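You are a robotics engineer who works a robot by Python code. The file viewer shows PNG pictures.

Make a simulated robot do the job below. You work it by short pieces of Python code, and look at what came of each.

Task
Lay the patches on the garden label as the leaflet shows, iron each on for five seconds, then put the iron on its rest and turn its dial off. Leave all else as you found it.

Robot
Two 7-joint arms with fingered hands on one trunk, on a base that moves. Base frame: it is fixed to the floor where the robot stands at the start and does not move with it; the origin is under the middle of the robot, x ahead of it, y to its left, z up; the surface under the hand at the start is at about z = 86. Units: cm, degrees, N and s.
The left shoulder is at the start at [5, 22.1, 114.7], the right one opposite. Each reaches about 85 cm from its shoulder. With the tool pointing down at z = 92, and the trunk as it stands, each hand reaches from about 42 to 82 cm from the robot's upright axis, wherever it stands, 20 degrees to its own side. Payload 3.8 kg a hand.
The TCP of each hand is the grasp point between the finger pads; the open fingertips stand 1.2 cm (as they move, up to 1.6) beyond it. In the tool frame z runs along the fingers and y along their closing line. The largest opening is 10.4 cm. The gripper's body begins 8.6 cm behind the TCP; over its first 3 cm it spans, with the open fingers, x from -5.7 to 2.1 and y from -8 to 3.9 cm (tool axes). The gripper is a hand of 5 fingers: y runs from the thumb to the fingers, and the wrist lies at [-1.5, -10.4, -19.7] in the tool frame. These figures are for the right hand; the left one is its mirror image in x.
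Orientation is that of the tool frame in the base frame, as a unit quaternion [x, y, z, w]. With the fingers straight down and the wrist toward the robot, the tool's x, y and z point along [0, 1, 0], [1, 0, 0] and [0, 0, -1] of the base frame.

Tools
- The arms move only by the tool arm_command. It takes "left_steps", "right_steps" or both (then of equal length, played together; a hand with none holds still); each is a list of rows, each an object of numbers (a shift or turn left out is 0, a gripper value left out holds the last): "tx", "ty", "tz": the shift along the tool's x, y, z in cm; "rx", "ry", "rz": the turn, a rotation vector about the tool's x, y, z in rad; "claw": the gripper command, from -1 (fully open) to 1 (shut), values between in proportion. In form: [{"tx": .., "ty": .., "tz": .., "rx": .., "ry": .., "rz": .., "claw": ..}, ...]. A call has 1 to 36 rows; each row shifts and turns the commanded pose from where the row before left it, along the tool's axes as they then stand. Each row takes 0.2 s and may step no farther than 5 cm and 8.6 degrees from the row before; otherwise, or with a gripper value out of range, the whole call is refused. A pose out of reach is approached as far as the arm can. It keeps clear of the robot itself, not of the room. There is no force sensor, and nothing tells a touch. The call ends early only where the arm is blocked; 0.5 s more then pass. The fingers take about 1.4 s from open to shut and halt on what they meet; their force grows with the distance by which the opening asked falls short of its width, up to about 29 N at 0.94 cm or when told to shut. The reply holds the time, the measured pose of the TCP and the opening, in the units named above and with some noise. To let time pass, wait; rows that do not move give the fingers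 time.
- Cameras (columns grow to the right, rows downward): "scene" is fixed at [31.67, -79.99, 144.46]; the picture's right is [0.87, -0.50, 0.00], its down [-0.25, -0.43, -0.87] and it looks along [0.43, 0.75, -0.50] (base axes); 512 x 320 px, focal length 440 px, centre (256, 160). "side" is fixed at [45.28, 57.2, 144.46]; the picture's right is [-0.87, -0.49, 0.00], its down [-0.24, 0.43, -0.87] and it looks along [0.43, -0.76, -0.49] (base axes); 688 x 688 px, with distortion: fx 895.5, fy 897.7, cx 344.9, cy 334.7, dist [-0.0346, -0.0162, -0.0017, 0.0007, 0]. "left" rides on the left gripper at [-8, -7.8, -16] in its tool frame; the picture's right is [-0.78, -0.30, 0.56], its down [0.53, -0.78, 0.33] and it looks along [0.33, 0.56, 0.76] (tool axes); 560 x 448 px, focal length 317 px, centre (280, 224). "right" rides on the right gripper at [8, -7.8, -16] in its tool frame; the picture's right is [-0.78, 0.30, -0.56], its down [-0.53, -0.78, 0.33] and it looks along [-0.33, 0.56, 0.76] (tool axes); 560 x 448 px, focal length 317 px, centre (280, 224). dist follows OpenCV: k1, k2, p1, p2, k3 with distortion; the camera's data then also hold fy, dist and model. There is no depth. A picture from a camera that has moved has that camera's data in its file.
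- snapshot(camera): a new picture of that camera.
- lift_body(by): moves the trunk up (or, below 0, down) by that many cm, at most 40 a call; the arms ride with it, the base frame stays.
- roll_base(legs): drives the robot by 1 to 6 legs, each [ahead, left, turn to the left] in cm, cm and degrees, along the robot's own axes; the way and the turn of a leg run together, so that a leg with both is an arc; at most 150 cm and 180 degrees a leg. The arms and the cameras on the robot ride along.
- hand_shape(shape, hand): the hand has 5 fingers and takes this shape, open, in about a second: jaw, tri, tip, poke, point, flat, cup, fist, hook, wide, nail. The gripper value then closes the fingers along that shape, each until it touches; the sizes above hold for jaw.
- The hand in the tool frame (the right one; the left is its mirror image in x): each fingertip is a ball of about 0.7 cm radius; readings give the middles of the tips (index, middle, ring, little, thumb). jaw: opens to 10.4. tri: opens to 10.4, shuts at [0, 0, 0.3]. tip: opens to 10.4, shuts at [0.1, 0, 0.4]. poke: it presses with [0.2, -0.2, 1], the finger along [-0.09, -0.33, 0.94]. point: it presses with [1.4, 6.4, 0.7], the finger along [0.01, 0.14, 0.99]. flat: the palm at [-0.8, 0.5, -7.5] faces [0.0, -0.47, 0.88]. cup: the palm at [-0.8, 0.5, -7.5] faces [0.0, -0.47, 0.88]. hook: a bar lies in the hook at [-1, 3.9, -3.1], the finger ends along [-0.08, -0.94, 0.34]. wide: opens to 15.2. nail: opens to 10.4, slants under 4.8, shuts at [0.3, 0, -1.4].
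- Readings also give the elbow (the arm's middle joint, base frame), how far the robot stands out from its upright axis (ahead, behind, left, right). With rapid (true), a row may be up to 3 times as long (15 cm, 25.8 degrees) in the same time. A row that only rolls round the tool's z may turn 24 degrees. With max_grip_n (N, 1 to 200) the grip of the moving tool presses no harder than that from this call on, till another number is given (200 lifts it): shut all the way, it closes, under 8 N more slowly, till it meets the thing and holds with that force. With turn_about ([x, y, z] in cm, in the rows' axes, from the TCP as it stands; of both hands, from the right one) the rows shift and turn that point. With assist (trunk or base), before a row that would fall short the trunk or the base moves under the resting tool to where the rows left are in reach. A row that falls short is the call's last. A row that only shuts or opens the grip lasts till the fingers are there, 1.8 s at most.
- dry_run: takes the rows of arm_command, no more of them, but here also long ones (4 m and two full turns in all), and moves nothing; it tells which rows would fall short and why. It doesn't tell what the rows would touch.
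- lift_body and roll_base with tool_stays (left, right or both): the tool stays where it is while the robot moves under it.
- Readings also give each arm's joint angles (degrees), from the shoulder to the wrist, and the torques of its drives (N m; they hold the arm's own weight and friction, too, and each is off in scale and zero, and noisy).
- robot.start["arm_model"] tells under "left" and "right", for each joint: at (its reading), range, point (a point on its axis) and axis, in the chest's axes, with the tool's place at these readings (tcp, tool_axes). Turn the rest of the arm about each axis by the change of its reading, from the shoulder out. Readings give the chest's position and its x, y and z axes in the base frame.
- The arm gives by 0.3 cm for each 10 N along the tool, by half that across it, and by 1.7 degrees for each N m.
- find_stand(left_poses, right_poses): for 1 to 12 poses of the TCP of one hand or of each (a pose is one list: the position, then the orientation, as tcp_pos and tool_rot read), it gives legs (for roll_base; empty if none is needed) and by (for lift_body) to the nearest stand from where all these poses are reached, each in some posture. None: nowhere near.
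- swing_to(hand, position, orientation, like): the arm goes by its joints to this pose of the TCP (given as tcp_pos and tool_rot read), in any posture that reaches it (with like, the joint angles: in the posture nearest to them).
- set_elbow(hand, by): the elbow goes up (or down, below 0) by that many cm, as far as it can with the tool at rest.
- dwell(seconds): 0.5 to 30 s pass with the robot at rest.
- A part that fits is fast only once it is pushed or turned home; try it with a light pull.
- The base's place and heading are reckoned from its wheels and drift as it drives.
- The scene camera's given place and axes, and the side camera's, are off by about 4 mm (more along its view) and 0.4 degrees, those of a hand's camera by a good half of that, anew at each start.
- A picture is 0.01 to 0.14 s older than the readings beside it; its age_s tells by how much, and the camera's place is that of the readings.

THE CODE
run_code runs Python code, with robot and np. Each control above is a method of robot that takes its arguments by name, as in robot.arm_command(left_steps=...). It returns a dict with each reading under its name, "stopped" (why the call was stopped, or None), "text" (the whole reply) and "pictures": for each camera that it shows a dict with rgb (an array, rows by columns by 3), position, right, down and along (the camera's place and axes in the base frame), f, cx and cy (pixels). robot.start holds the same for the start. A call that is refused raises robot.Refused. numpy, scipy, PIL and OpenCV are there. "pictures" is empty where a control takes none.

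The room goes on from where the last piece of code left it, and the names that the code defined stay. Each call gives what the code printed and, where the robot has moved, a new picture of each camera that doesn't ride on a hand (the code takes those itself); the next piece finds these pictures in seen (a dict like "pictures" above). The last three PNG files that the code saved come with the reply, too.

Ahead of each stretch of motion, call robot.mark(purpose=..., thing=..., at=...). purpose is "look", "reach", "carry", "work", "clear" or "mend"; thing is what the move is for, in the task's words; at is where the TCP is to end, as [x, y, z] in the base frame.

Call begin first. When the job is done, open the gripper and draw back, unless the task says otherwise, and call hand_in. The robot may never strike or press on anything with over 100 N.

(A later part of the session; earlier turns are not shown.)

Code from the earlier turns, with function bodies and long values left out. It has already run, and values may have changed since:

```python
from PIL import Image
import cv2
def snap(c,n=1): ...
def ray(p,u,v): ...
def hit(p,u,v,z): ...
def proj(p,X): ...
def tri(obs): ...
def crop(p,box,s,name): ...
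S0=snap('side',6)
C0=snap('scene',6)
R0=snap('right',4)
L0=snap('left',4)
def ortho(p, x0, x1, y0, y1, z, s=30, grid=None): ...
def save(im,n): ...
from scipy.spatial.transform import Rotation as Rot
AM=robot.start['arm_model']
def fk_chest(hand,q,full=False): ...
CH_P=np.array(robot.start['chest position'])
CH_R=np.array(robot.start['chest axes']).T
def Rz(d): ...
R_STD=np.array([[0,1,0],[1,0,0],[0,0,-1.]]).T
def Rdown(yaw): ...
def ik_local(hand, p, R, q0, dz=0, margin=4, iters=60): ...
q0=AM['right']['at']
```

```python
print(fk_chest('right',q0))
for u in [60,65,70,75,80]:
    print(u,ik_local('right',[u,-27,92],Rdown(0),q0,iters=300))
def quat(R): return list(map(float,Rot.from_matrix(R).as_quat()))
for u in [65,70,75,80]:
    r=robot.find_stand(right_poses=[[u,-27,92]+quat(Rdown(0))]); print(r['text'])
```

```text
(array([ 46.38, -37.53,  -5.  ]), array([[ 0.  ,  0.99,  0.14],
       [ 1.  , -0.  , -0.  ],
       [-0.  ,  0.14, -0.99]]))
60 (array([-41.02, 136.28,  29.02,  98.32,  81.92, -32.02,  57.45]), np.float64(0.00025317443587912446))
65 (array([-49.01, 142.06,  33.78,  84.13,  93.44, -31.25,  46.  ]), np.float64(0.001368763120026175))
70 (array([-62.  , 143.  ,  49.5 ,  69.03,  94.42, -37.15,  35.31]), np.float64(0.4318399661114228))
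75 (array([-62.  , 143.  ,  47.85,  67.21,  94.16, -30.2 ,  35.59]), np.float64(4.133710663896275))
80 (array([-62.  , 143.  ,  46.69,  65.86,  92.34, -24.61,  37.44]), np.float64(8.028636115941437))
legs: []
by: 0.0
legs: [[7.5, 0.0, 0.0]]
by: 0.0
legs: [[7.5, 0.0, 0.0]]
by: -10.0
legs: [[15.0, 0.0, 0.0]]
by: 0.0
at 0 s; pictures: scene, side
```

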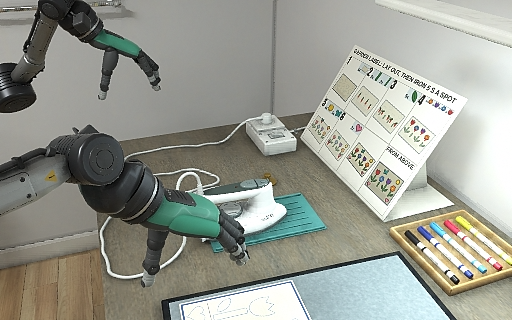

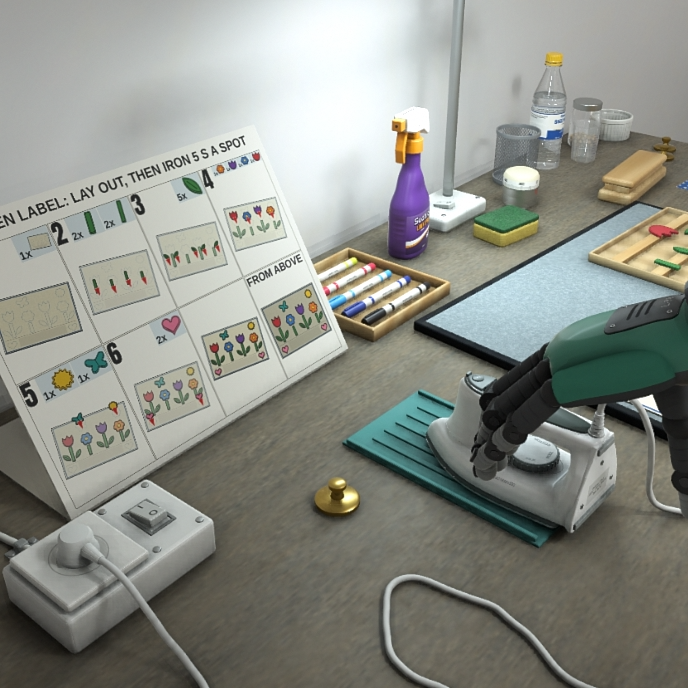

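```python
rng=np.random.default_rng(0)
def ik_multi(hand,p,R,dz=0,n=8,margin=4):
    rg=np.array(AM[hand]['range']);out=[]
    for k in range(n):
        qs=[AM['right']['at'],AM['left']['at'],[60,60,0,60,60,-40,30],[70,100,-60,60,90,-40,30]][k] if k<4 else rng.uniform(rg[:,0],rg[:,1])
        q,e=ik_local(hand,p,R,qs,dz,margin,iters=50)
        if e<0.1: out.append(q)
    return out
for u in [65,70,75,80]:
    o=ik_multi('right',[u,-27,92],Rdown(0),n=14); print(u,len(o)); 
    for q in o[:4]: print('   ',q)
T,RR,pts,axs=fk_chest('right',[90,10,0,2,0,0,0],True);print(T,pts)
def rows_between(p0,R0_,p1,R1_,n):
    rv=Rot.from_matrix(R0_.T@R1_).as_rotvec()/n; rows=[];R=R0_.copy();d=(np.array(p1)-p0)/n
    for i in range(n):
        t=R.T@d; rows.append(dict(tx=t[0],ty=t[1],tz=t[2],rx=rv[0],ry=rv[1],rz=rv[2])); R=R@Rot.from_rotvec(rv).as_matrix()
    return [{k:float(v) for k,v in r.items()} for r in rows]
pr=np.array(robot.start['right_tcp_pos'])
for yaw in [0,45,90]:
    r=robot.dry_run(right_steps=rows_between(pr,Rdown(0),[55,-30,89],Rdown(yaw),12)+rows_between(np.array([55,-30,89]),Rdown(yaw),[85,-30,89],Rdown(yaw),15)); print(yaw,r['text'])
```

```text
65 8
    [-49.01 142.06  33.78  84.13  93.44 -31.25  46.  ]
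    [ 60.59  40.13 -37.76  84.12  42.46 -75.89  24.34]
    [ 60.97  40.51 -38.48  84.12  42.89 -75.6   24.67]
    [ 70.56  47.07 -54.76  84.12  51.54 -69.31  30.76]
70 10
    [ 68.51  32.22 -40.23  67.01  41.6  -71.65  18.1 ]
    [ 69.07  32.81 -41.6   67.07  42.53 -71.2   18.66]
    [ 76.11  37.77 -56.3   67.    51.89 -66.2   23.59]
    [ 122.93   30.79 -142.97   66.98  -71.91   31.91 -148.54]
75 6
    [ 78.67  21.79 -41.84  42.48  41.63 -64.42   9.23]
    [ 79.15  22.18 -43.44  42.37  42.91 -64.04   9.62]
    [ 83.27  25.31 -57.    42.36  53.49 -60.77  12.91]
    [  81.8    24.45  -52.56   42.48 -129.98   61.89 -168.  ]
80 0
[ 87.19 -35.25  -1.56] [[  3.97 -15.2    0.02]
 [  3.97 -22.1    0.02]
 [ 12.6  -23.63   0.03]
 [ 32.73 -27.17   2.99]
 [ 43.16 -29.01   0.4 ]
 [ 65.12 -32.88   1.19]
 [ 70.53 -33.83   1.38]]
0 right hand would fall short: row 24, 25, 26, 27 (row 24: the arm is stretched; short by 2.0 cm and 0.0 degrees; no clear posture reaches the last pose from here; it does with the base 10.0 cm ahead and 0.0 to the left and the trunk moved by -15.0; with assist the robot looks for a place from which the rows are in reach)
right fingertips at the last pose, as now bent (base frame): [[90.8, -29.4, 88.8], [90.9, -31.1, 88.7], [90.9, -32.8, 89.1], [90.7, -34.3, 91.0], [79.1, -30.0, 88.9]]
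45 right hand would fall short: row 21, 22, 23, 24, 25, 26, 27 (row 21: the arm is stretched; short by 1.6 cm and 0.0 degrees; no clear posture reaches the last pose from here; it does with the base 20.0 cm ahead and 0.0 to the left; with assist the robot looks for a place from which the rows are in reach)
right fingertips at the last pose, as now bent (base frame): [[88.6, -25.4, 88.8], [89.8, -26.6, 88.7], [91.1, -27.8, 89.1], [92.0, -29.0, 91.0], [80.7, -34.1, 88.9]]
90 right hand would fall short: row 16, 17, 18, 19, 20, 21, 22, 23, 24, 25, 26, 27 (row 16: the arm is stretched; short by 0.4 cm and 0.0 degrees; no clear posture reaches the last pose from here; it does with the base 30.0 cm ahead and 0.0 to the left; with assist the robot looks for a place from which the rows are in reach)
right fingertips at the last pose, as now bent (base frame): [[84.4, -24.2, 88.8], [86.1, -24.1, 88.7], [87.8, -24.1, 89.1], [89.3, -24.3, 91.0], [85.0, -35.9, 88.9]]
at 0 s; pictures: scene, side
```

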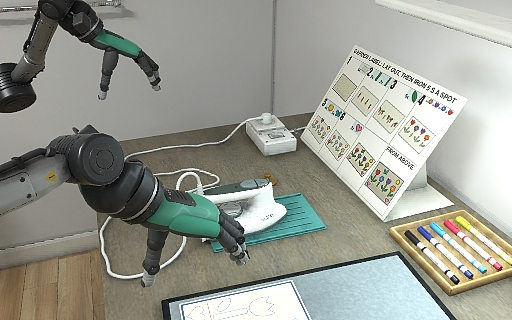

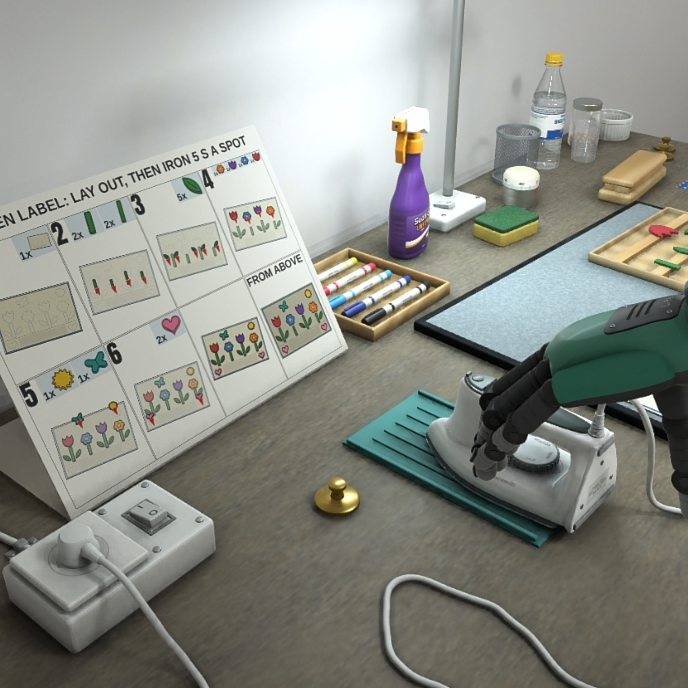

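```python
crop(L0,(340,400,560,448),5,'a.png'); crop(R0,(0,390,100,448),8,'b.png')
for z in [0,15,30,60]: print(z,hit(L0,559,447,z),hit(L0,480,447,z),hit(R0,0,447,z),hit(C0,0,319,z),hit(C0,0,265,z))
crop(L0,(440,0,560,200),5,'c.png')
```

```text
0 [24.17  6.65  0.  ] [28.93 24.99  0.  ] [ 18.16 -31.49   0.  ] [ 2.37 77.93  0.  ] [  4.15 112.71   0.  ]
15 [26.7   6.38 15.  ] [30.9  22.54 15.  ] [ 20.7  -31.24  15.  ] [ 5.41 61.53 15.  ] [ 7.  92.7 15. ]
30 [29.23  6.11 30.  ] [32.87 20.09 30.  ] [ 23.23 -30.98  30.  ] [ 8.46 45.13 30.  ] [ 9.86 72.69 30.  ]
60 [34.3   5.56 60.  ] [36.8  15.18 60.  ] [ 28.3  -30.46  60.  ] [14.54 12.34 60.  ] [15.58 32.67 60.  ]
at 0 s; pictures: a.png, b.png, c.png
```

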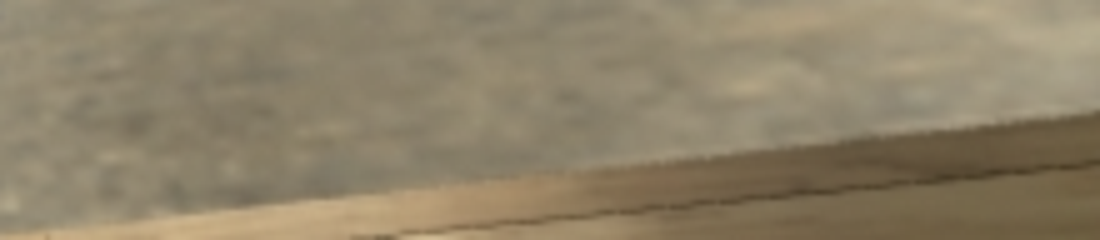

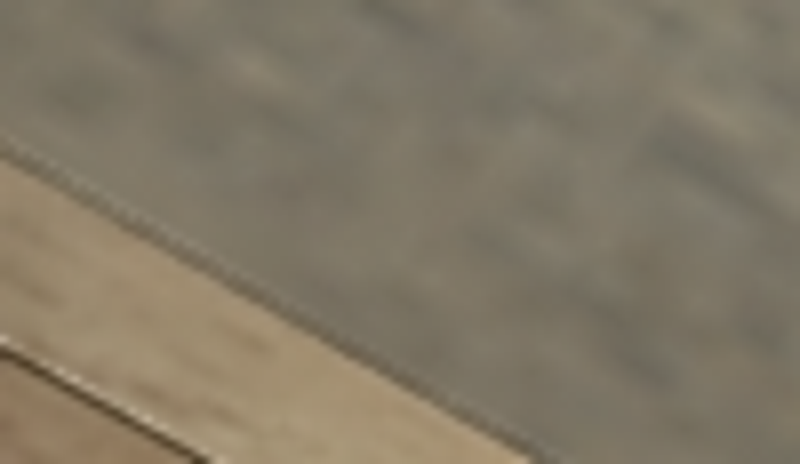

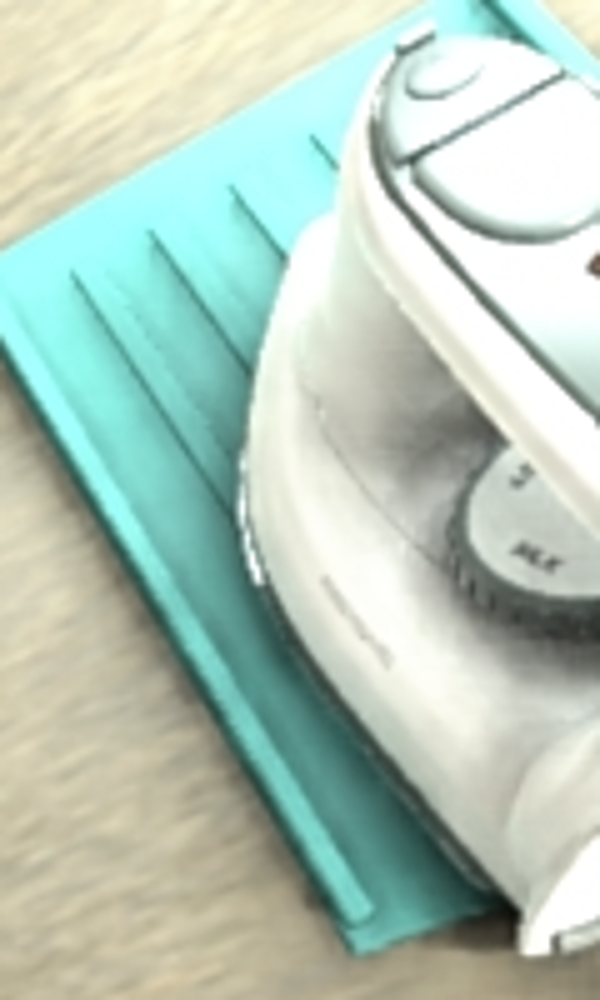

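```python
ST={'r':robot.start}
def upd(r):
    ST['r']=r
    if r.get('stopped'): print('STOPPED:',r['stopped'])
    return r
def pose(hand,r=None):
    r=r or ST['r']; return np.array(r[f'{hand}_tcp_pos'],float),Rot.from_quat(r[f'{hand}_tool_rot']).as_matrix()
def yaw_of(R): return np.degrees(np.arctan2(R[1,1],R[0,1]))
def poses_to_rows(p0,R0_,poses,claws=None):
    rows=[];p=np.array(p0,float);R=R0_
    for i,(p1,R1) in enumerate(poses):
        t=R.T@(np.array(p1)-p);rv=Rot.from_matrix(R.T@R1).as_rotvec()
        row=dict(tx=float(t[0]),ty=float(t[1]),tz=float(t[2]),rx=float(rv[0]),ry=float(rv[1]),rz=float(rv[2]))
        if claws is not None and claws[i] is not None: row['claw']=float(claws[i])
        rows.append(row);p=np.array(p1,float);R=R1
    return rows
def ease(n):
    # trapezoid speed profile, n steps
    w=np.minimum(np.minimum(np.arange(n)+0.7,np.arange(n)[::-1]+0.7)/2.2,1); return np.cumsum(w)/w.sum()
def line_poses(p0,R0_,p1,R1,step=4.0,astep=7.5,n=None):
    rv=Rot.from_matrix(R1@R0_.T).as_rotvec();L=np.linalg.norm(np.array(p1)-p0);A=np.degrees(np.linalg.norm(rv))
    if n is None:
        n=1
        while True:
            s=ease(n);m=np.diff(np.r_[0,s]).max()
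            if m*L<=step and m*A<=astep:break
            n+=1
    return [(p0+(np.array(p1)-p0)*k,Rot.from_rotvec(rv*k).as_matrix()@R0_) for k in ease(n)]
def show(r=None,hand='right'):
    r=r or ST['r'];p,R=pose(hand,r)
    print(f"t={r['clock']} {hand} p={p} yaw={yaw_of(R):.1f} z={R[:,2]} gap={r[hand+'_finger_gap']} q={r[hand+'_joint angles']} elbow={r[hand+'_elbow']}")
pl,Rl=pose('left')
ps=line_poses(pl,Rl,[33,34,106],Rdown(-70))
rowsL=poses_to_rows(pl,Rl,ps);print(len(rowsL))
print(robot.dry_run(left_steps=rowsL)['text'])
q=AM['left']['at']
for p,R in ps:
    q,e=ik_local('left',p,R,q,margin=1); print(p,q,round(e,2))
```

```text
12
every row is in reach
left fingertips at the last pose, as now bent (base frame): [[34.4, 28.4, 105.7], [36.0, 28.8, 105.6], [37.7, 29.3, 106.0], [39.0, 30.1, 107.9], [31.0, 39.6, 105.8]]
[ 52.65  13.16 110.08] [  76.49   31.14  -37.07  109.16   47.12 -111.47   43.91] 0.0
[ 51.11  14.79 109.76] [  73.26   35.27  -33.4   113.26   51.64 -109.87   39.4 ] 0.0
[ 49.12  16.91 109.35] [  68.71   40.53  -28.07  117.59   58.04 -107.52   33.1 ] 0.0
[ 47.12  19.02 108.93] [  63.55   45.66  -22.01  120.88   64.99 -105.01   26.2 ] 0.0
[ 45.13  21.13 108.52] [  57.57   50.57  -15.13  123.18   72.34 -102.56   18.62] 0.0
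[ 43.14  23.24 108.1 ] [  50.5    54.96   -7.27  124.54   79.83 -100.56   10.32] 0.0
[ 41.15  25.36 107.69] [ 42.33  58.19   1.72 125.06  86.98 -99.73   1.38] 0.0
[ 39.16  27.47 107.28] [  34.06   59.25   11.26  124.84   93.06 -101.1    -7.78] 0.0
[ 37.16  29.58 106.86] [  27.63   58.1    19.75  124.02   97.78 -104.96  -16.53] 0.0
[ 35.17  31.7  106.45] [  23.4    56.13   26.45  122.72  101.68 -110.2   -24.57] 0.0
[ 33.63  33.33 106.13] [  20.52   55.32   30.83  121.46  104.79 -114.    -30.49] 0.0
[ 33.  34. 106.] [  17.66   56.59   33.1   120.9   106.95 -114.    -33.38] 0.0
at 0 s; pictures: scene, side
```

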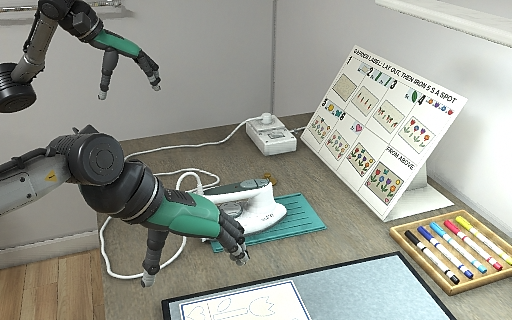

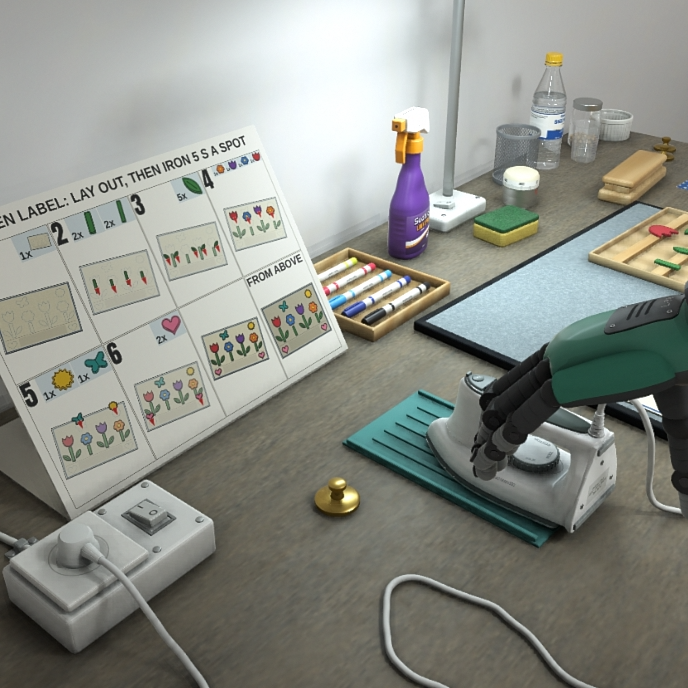

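```python
print('table left edge',hit(L0,210,82,86),hit(L0,240,447,86),hit(C0,360/3,424/3,86),hit(C0,940/3,335/3,86))
print('wall foot',hit(C0,0,808/3,0),hit(C0,295/3,742/3,0))
```

```text
table left edge [125.05  25.91  86.  ] [47.6  39.39 86.  ] [53.55 37.6  86.  ] [114.78  27.23  86.  ]
wall foot [  3.98 109.53   0.  ] [ 46.78 102.55   0.  ]
at 0 s; pictures: none, as the robot has not moved
```

```python
robot.mark(purpose='clear',thing='left hand out of the way of the garden label',at=[33,34,106])
upd(robot.arm_command(left_steps=rowsL)); show(hand='left')
print(ST['r']['text'])
L1=snap('left',2); crop(L1,(0,0,560,448),2,'a.png')
```

```text
t=2.9 left p=[ 33.11  33.92 105.95] yaw=-70.2 z=[ 0. -0. -1.] gap=10.38 q=[7.2, 63.6, 37.9, 121.0, 111.3, -106.2, -36.5] elbow=[7.13, 48.91, 103.42]
clock: 2.9
left_tcp_pos: [33.11, 33.92, 105.95]
left_tool_rot: [0.985, 0.172, 0.002, 0.001]
left_finger_gap: 10.38
left_shape: jaw
left_fingertips: [[-0.65, 5.8, 0.22], [1.12, 5.94, 0.48], [2.8, 6.03, 0.05], [4.31, 5.72, -1.98], [-0.01, -5.92, 0.2]]
left_joint angles: [7.2, 63.6, 37.9, 121.0, 111.3, -106.2, -36.5]
left_joint torques: [7.13, 10.94, 5.73, 1.57, 0.36, 0.51, -0.03]
left_elbow: [7.13, 48.91, 103.42]
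right_tcp_pos: [46.28, -37.6, 103.68]
right_tool_rot: [0.707, 0.707, 0.0, 0.0]
right_finger_gap: 10.38
right_shape: jaw
right_fingertips: [[0.58, 5.8, 0.27], [-1.1, 5.88, 0.36], [-2.77, 5.85, 0.02], [-4.26, 5.7, -1.93], [-0.06, -5.95, 0.19]]
right_joint angles: [27.8, 108.5, -13.2, 120.1, 91.0, -54.5, 30.4]
right_joint torques: [7.37, 8.85, 7.77, -2.3, -0.38, 0.75, -0.03]
right_elbow: [4.68, -50.13, 123.51]
left joints allow a turn about the tool's z of: [40.0, -60.0]
trunk travel left (down, up): [-22.5, 23.1]
robot x, y, heading: [0.05, -0.12, -0.2]
stands out: [53.9, 31.6, 56.0, 57.4]
chest position: [0.99, -0.11, 115.29]
chest axes: [[0.9901, 0.0, -0.1402], [0.0, 1.0, 0.0001], [0.1402, -0.0001, 0.9901]]
at 3 s; pictures: scene, side, a.png
```

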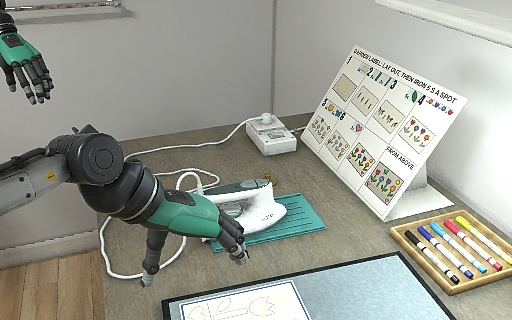

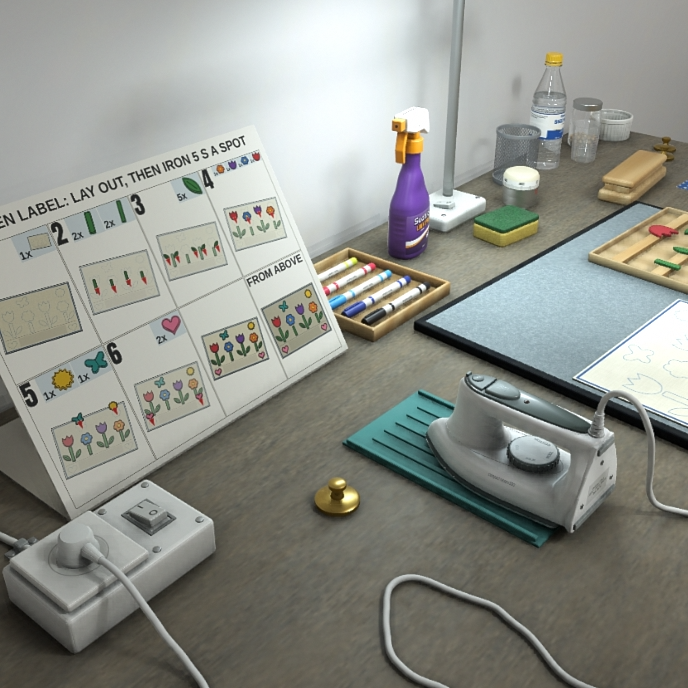

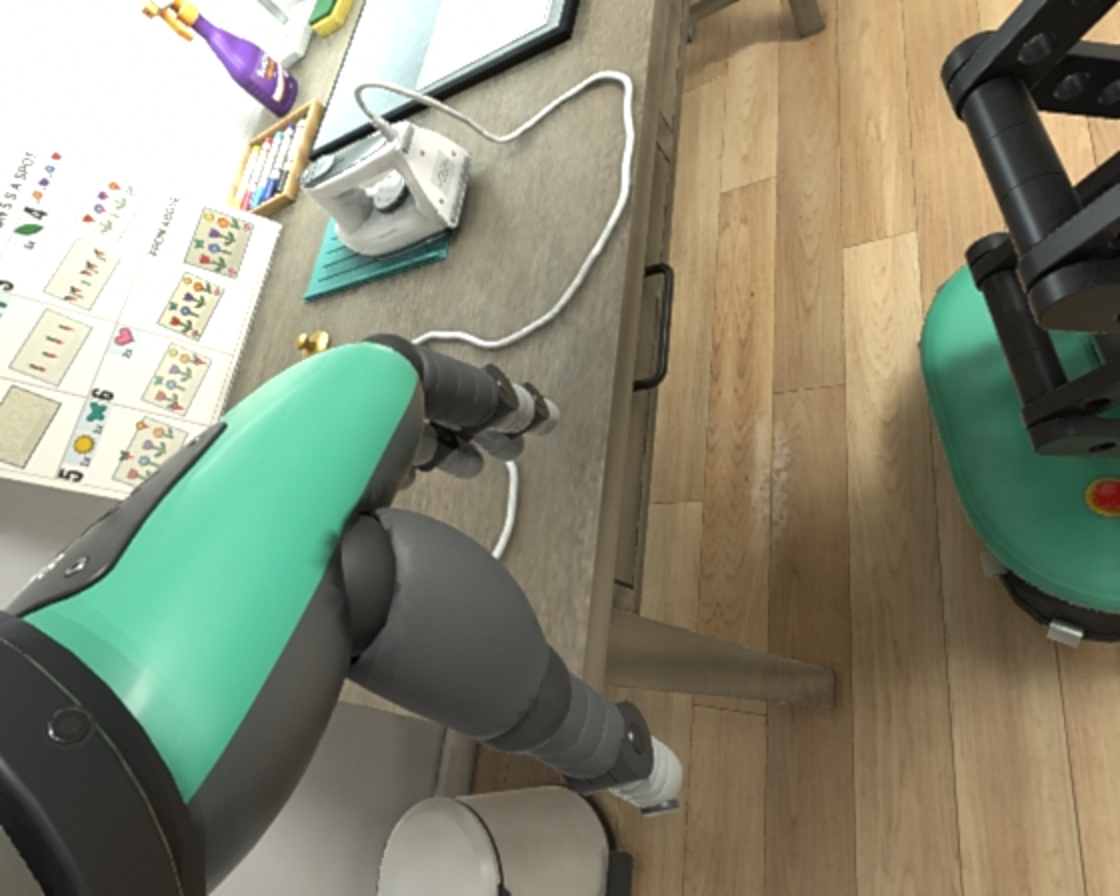

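```python
n_t=np.array([np.cos(np.radians(-9.6)),np.sin(np.radians(-9.6)),0])
def hit_y(p,u,v,y):
    d=ray(p,u,v);o=np.array(p['position']);return o+d*(y-o[1])/d[1]
print('cam',L1['position'])
print('left leg foot',hit(L1,835/2,690/2,0),'right leg foot',hit(L1,812/2,32/2,0))
for z in [15,20,25]: print('base front',z,hit(L1,920/2,345/2,z),hit(L1,945/2,450/2,z),hit(L1,1000/2,570/2,z),hit(L1,945/2,285/2,z))
for y in [-6,-9,-12]: print('knee right end',hit_y(L1,945/2,70/2,y),'left end',hit_y(L1,1025/2,290/2,-y))
for y in [-6,-9]: print('knee2 right end',hit_y(L1,968/2,255/2,y),'left end',hit_y(L1,1028/2,430/2,-y))
for z in [76,79]: 
    a=hit(L1,672/2,275/2,z);b=hit(L1,665/2,380/2,z);print('handle',a,a@n_t,b,b@n_t)
a=hit(L1,655/2,0,86);b=hit(L1,582/2,680/2,86);print('edge',a,a@n_t,b,b@n_t)
crop(L1,(280,0,560,230),4,'a.png')
```

```text
cam [ 22.85  38.49 122.03]
left leg foot [48.59 32.48  0.  ] right leg foot [  25.83 -121.86    0.  ]
base front 15 [ 22.45 -19.07  15.  ] [23.17 -0.28 15.  ] [20.81 18.65 15.  ] [ 16.59 -28.67  15.  ]
base front 20 [ 22.47 -16.38  20.  ] [23.15  1.53 20.  ] [20.9  19.58 20.  ] [ 16.88 -25.53  20.  ]
base front 25 [ 22.49 -13.69  25.  ] [23.14  3.34 25.  ] [21.  20.5 25. ] [ 17.18 -22.39  25.  ]
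knee right end [16.22 -6.   79.64] left end [14.46  6.   65.71]
knee right end [15.78 -9.   76.78] left end [15.23  9.   70.91]
knee right end [ 15.33 -12.    73.92] left end [16.01 12.   76.11]
knee2 right end [16.25 -6.   55.28] left end [14.24  6.   33.22]
knee2 right end [15.8  -9.   50.78] left end [15.03  9.   41.42]
handle [40.48 -0.9  76.  ] 40.06156846514255 [42.18  9.98 76.  ] 39.92904760700985
handle [39.33  1.67 79.  ] 38.500598136279784 [40.92 11.84 79.  ] 38.37671430996108
edge [ 35.4 -23.9  86. ] 38.8930698925408 [45.46 35.46 86.  ] 38.91396218318541
at 3 s; pictures: a.png
```

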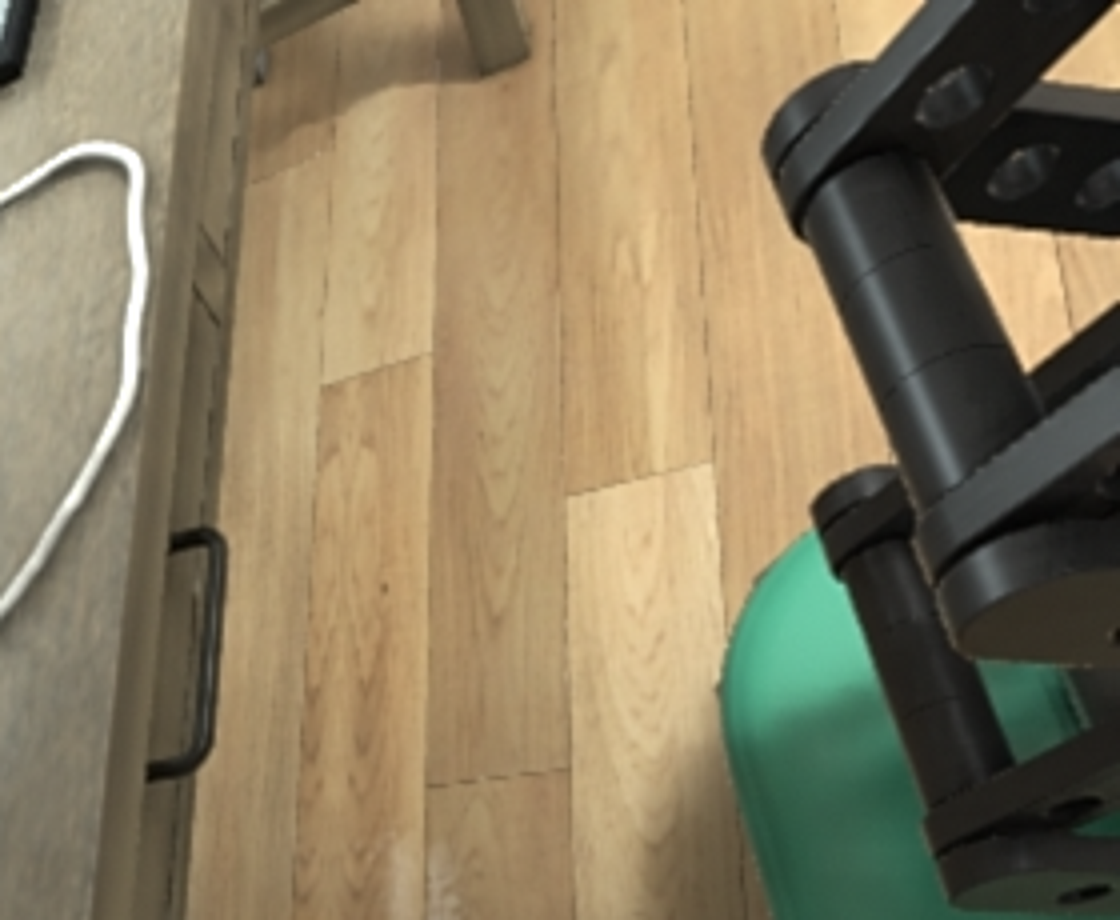

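```python
HM=-14.0
def m2b(u,v,z=88.5): return Rz(HM)@np.array([u,v,z])
tests=[(58,-52.8,90),(58,-70.8,90),(77.7,-52.8,90),(77.7,-65,90),(77.7,-70.8,90),(84,-64.6,-50),(60,-23,90),(59.5,-20,125),(65,-22.5,130),(69,-28,90),(54.5,-21,90),(54.5,-21,0),(54.5,-43,0),(58,-53,0),(58,-53,-50)]
sh=np.array([5,-22.1,114.7]);wr=np.array([-1.5,-10.4,-19.7])
for h in [-5,0,8]:
  for d in [12,15]:
    for by in [-28,-34,-40]:
        bx=(d+by*0.1668)/0.986
        out=[]
        for u,v,yw in tests:
            W=m2b(u,v)+Rdown(yw+HM)@wr; S=Rz(h)@sh+[bx,by,0]; out.append(np.linalg.norm(W-S))
        print(h,d,(round(bx,1),by),np.round(out).astype(int))
```

```text
-5 12 (7.4, -28) [41 51 60 64 67 55 42 49 54 49 37 33 23 27 29]
-5 12 (6.4, -34) [39 47 58 61 64 54 44 51 55 50 40 37 24 26 29]
-5 12 (5.4, -40) [37 43 56 59 61 53 46 54 58 52 43 42 26 25 30]
-5 15 (10.5, -28) [39 50 57 62 65 53 39 46 51 46 34 31 20 25 26]
-5 15 (9.5, -34) [36 45 55 59 61 51 41 48 52 47 37 35 21 23 26]
-5 15 (8.4, -40) [34 41 54 56 58 50 43 51 55 49 40 40 23 23 27]
0 12 (7.4, -28) [40 51 58 63 66 54 40 47 52 47 35 31 21 26 27]
0 12 (6.4, -34) [37 46 56 60 62 52 42 49 53 48 38 36 22 24 27]
0 12 (5.4, -40) [35 42 55 57 59 51 44 52 56 50 41 41 24 24 28]
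0 15 (10.5, -28) [38 49 56 61 64 51 37 44 49 44 33 29 18 24 24]
0 15 (9.5, -34) [35 44 53 57 60 49 39 46 50 45 35 34 19 21 24]
0 15 (8.4, -40) [33 40 52 55 57 49 41 49 53 47 38 39 21 21 26]
8 12 (7.4, -28) [38 50 56 61 65 52 37 44 49 44 32 28 18 24 24]
8 12 (6.4, -34) [35 45 54 58 61 50 39 46 50 45 35 33 19 22 24]
8 12 (5.4, -40) [33 41 52 55 58 49 41 49 53 47 38 38 21 21 25]
8 15 (10.5, -28) [36 49 54 59 63 49 34 41 46 41 29 26 16 22 22]
8 15 (9.5, -34) [33 44 51 56 59 47 36 43 47 42 32 31 16 19 21]
8 15 (8.4, -40) [30 39 49 53 55 46 38 46 50 44 35 36 18 18 22]
at 3 s; pictures: none, as the robot has not moved
```

```python
robot.mark(purpose='reach',thing='patches in the tray',at=[52.9,-76.6,103.7])
upd(robot.roll_base(legs=[[6.6,-39,0]])); print(ST['r']['text'])
R1=snap('right',5); L2=snap('left',5)
crop(R1,(0,0,560,448),2,'a.png'); crop(L2,(0,0,560,448),2,'b.png')
save(ortho(R1,30,80,-100,-50,88.3,22,5),'c.png')
```

```text
clock: 5.8
left_tcp_pos: [39.68, -4.75, 106.18]
left_tool_rot: [0.985, 0.174, 0.0, -0.001]
left_finger_gap: 10.38
left_shape: jaw
left_fingertips: [[-0.65, 5.8, 0.22], [1.12, 5.94, 0.48], [2.8, 6.03, 0.05], [4.31, 5.72, -1.98], [-0.01, -5.92, 0.2]]
left_joint angles: [7.3, 63.6, 37.8, 121.0, 111.3, -106.3, -36.3]
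left_joint torques: [6.7, 10.6, 5.9, 1.79, 0.31, 0.59, -0.04]
left_elbow: [13.69, 10.48, 103.28]
right_tcp_pos: [53.02, -76.14, 103.6]
right_tool_rot: [0.707, 0.708, 0.0, 0.0]
right_finger_gap: 10.38
right_shape: jaw
right_fingertips: [[0.58, 5.8, 0.27], [-1.1, 5.88, 0.36], [-2.77, 5.85, 0.02], [-4.26, 5.7, -1.93], [-0.06, -5.95, 0.19]]
right_joint angles: [27.8, 108.5, -13.2, 120.1, 91.0, -54.5, 30.4]
right_joint torques: [7.48, 9.44, 7.59, -2.19, -0.32, 0.72, -0.06]
right_elbow: [11.53, -88.68, 123.83]
trunk travel left (down, up): [-22.5, 23.1]
robot x, y, heading: [6.82, -38.6, 0.5]
stands out: [53.9, 35.1, 55.9, 57.5]
chest position: [7.69, -38.71, 115.21]
chest axes: [[0.9901, 0.0023, -0.1405], [-0.0022, 1.0, 0.0007], [0.1405, -0.0004, 0.9901]]
at 6 s; pictures: scene, side, a.png, b.png, c.png
```

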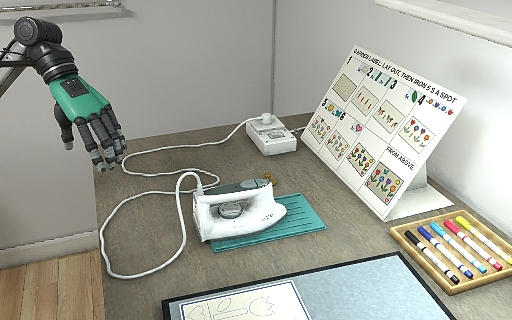

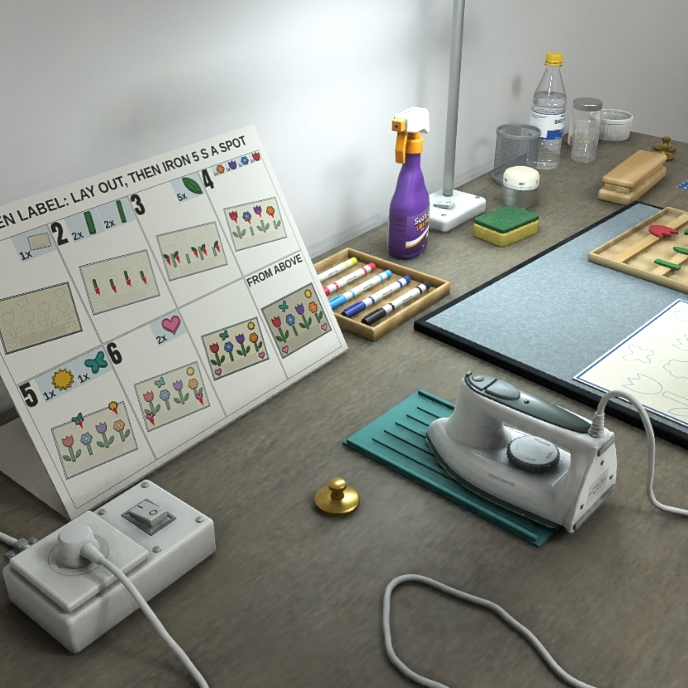

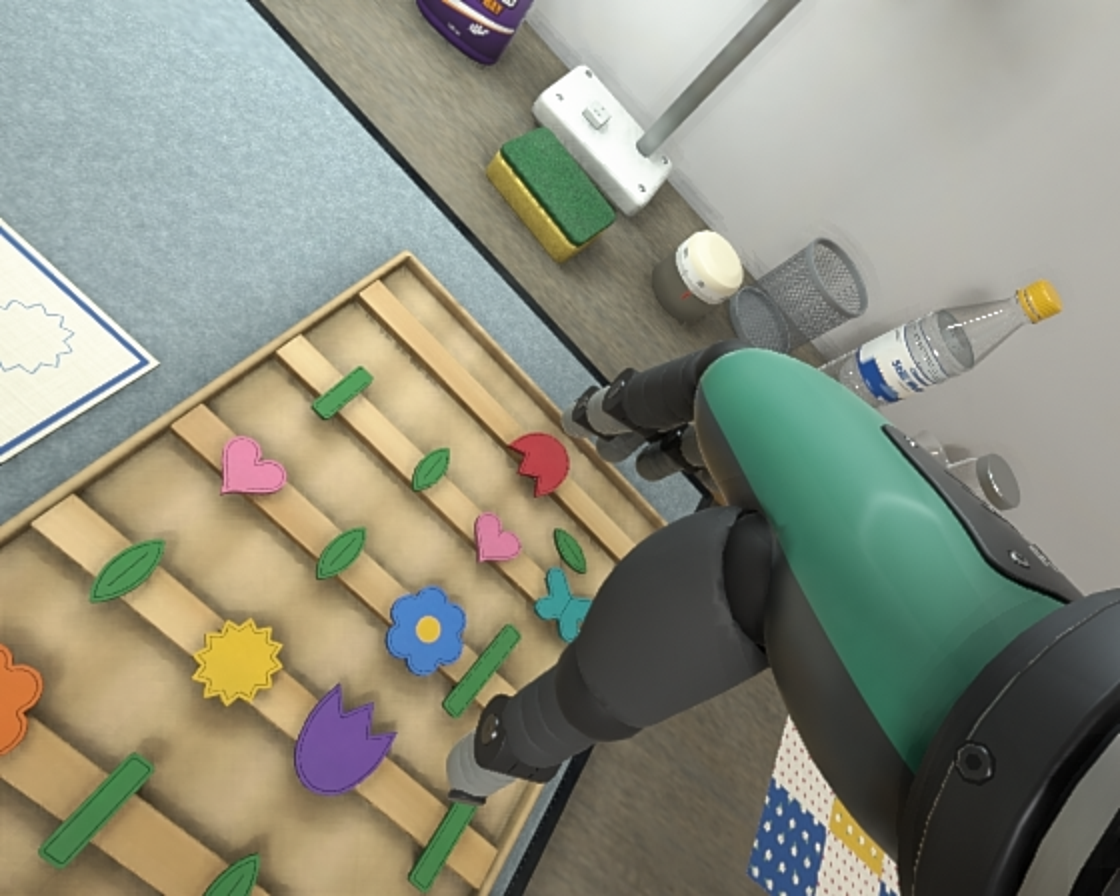

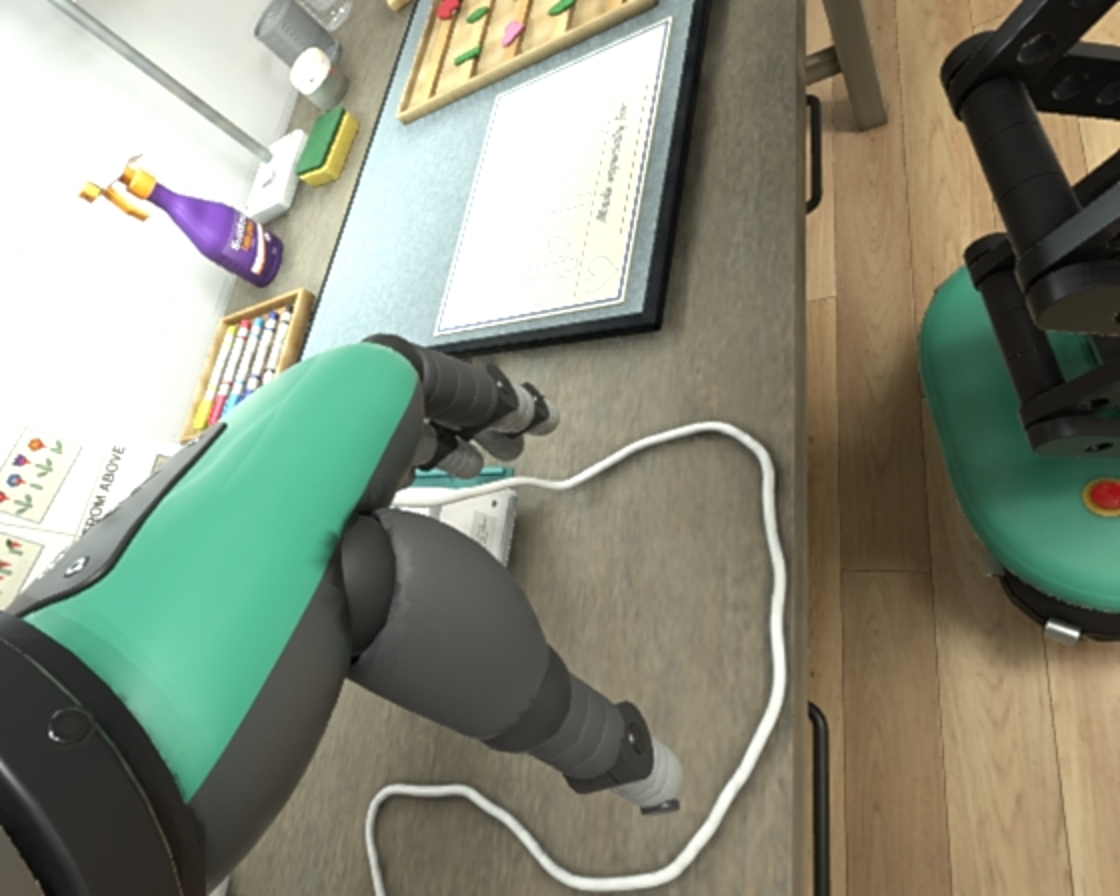

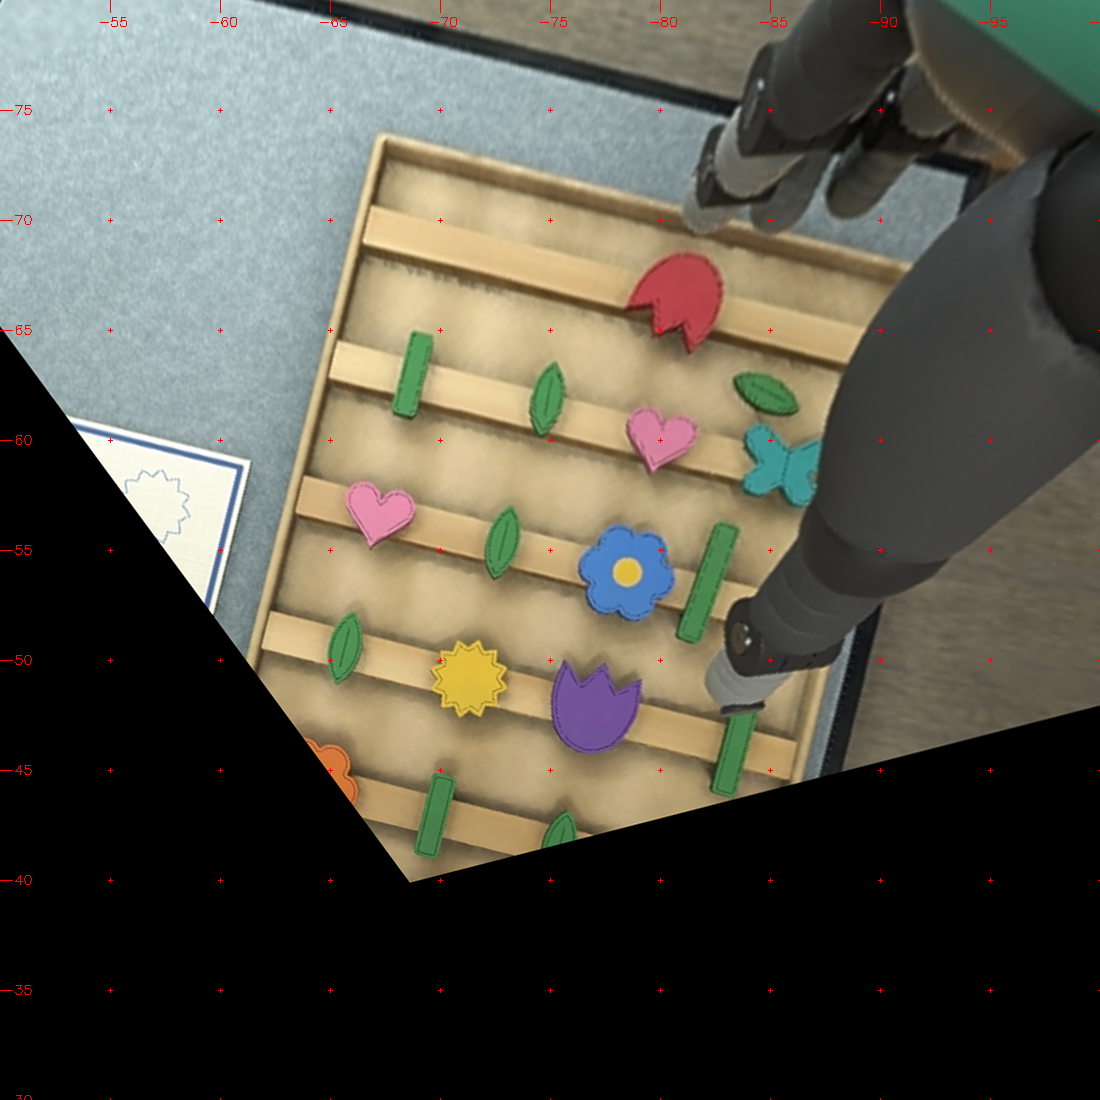

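```python
def claw_for(gap): return float(1-gap/5.2)
def move(hand,p1,R1,gap=None,step=4.0,astep=7.5,n=None,dry=False,**kw):
    p0,R0_=pose(hand); ps=line_poses(p0,R0_,np.array(p1,float),R1,step,astep,n)
    rows=poses_to_rows(p0,R0_,ps,[None if gap is None else claw_for(gap)]*len(ps))
    if dry: return robot.dry_run(**{hand+'_steps':rows})['text']
    upd(robot.arm_command(**{hand+'_steps':rows},**kw)); show(hand=hand)
print('stem r4c1',tri([(R1,342/2,393/2),(L2,467/2,55/2),(S0,540+765/6,130+800/6)]))
print('heart',tri([(R1,250/2,468/2),(L2,513/2,33/2)]))
print('label far right',tri([(R1,158/2,364/2),(L2,495/2,94/2)]))
print(move('right',[53.3,-82.2,95],Rdown(77),dry=True))
```

```text
stem r4c1 (array([ 62.67, -68.6 ,  89.1 ]), [array([-0.2, -2.6]), array([ 1.2, -2.9]), array([-2.7,  1.9])])
heart (array([ 56.9 , -67.2 ,  88.46]), [array([ 0.7, -1.6]), array([ 0.7, -0.3])])
label far right (array([ 59.7 , -61.12,  87.45]), [array([ 1.4, -3.1]), array([ 1.5, -0.4])])
every row is in reach
right fingertips at the last pose, as now bent (base frame): [[54.0, -76.3, 94.8], [55.7, -76.6, 94.7], [57.3, -77.0, 95.1], [58.8, -77.5, 97.0], [52.0, -87.9, 94.9]]
at 6 s; pictures: scene, side
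```

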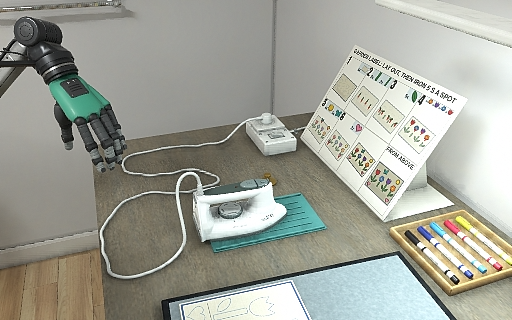

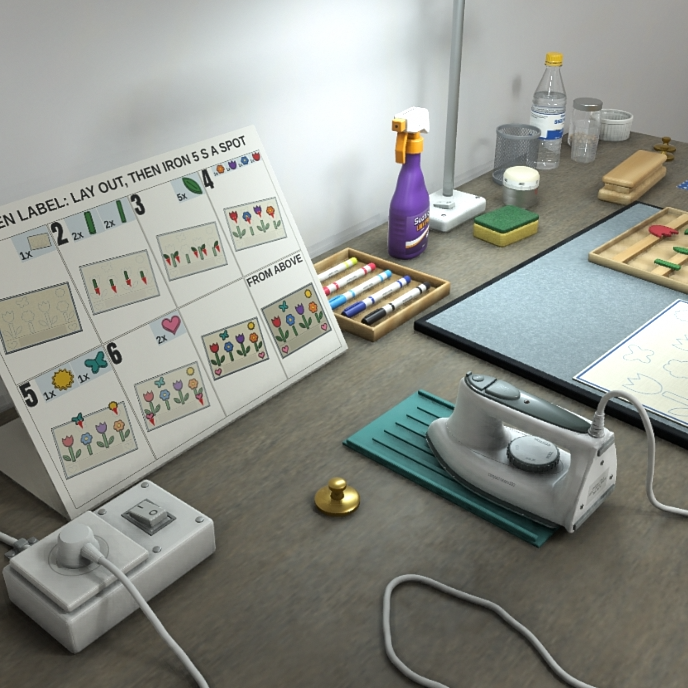

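```python
robot.mark(purpose='reach',thing='long stem patch',at=[46.6,-83.3,89.5])
upd(robot.hand_shape(shape='nail',hand='right')); print(ST['r']['right_fingertips'],ST['r']['right_finger_gap'])
move('right',[46.6,-83.2,95],Rdown(77),gap=2.4)
print(ST['r']['right_fingertips'])
R2=snap('right',5); crop(R2,(0,0,560,448),2,'a.png')
save(ortho(R2,30,80,-100,-50,88.5,22,5),'c.png')
```

```text
[[0.05, 5.86, 0.28], [-0.81, -0.37, -4.27], [-2.5, -0.82, -5.08], [-3.7, -0.81, -5.51], [-0.06, -5.95, 0.19]] 10.32
t=9.7 right p=[ 46.64 -83.1   95.02] yaw=77.0 z=[ 0.  0. -1.] gap=2.41 q=[49.1, 95.2, -44.6, 92.1, 130.8, -80.0, -82.9] elbow=[12.97, -90.35, 116.69]
[[0.34, 1.88, -1.4], [-0.88, -0.4, -4.72], [-2.5, -0.62, -5.49], [-3.71, -0.82, -6.16], [0.24, -1.98, -1.56]]
at 10 s; pictures: scene, side, a.png, c.png
```

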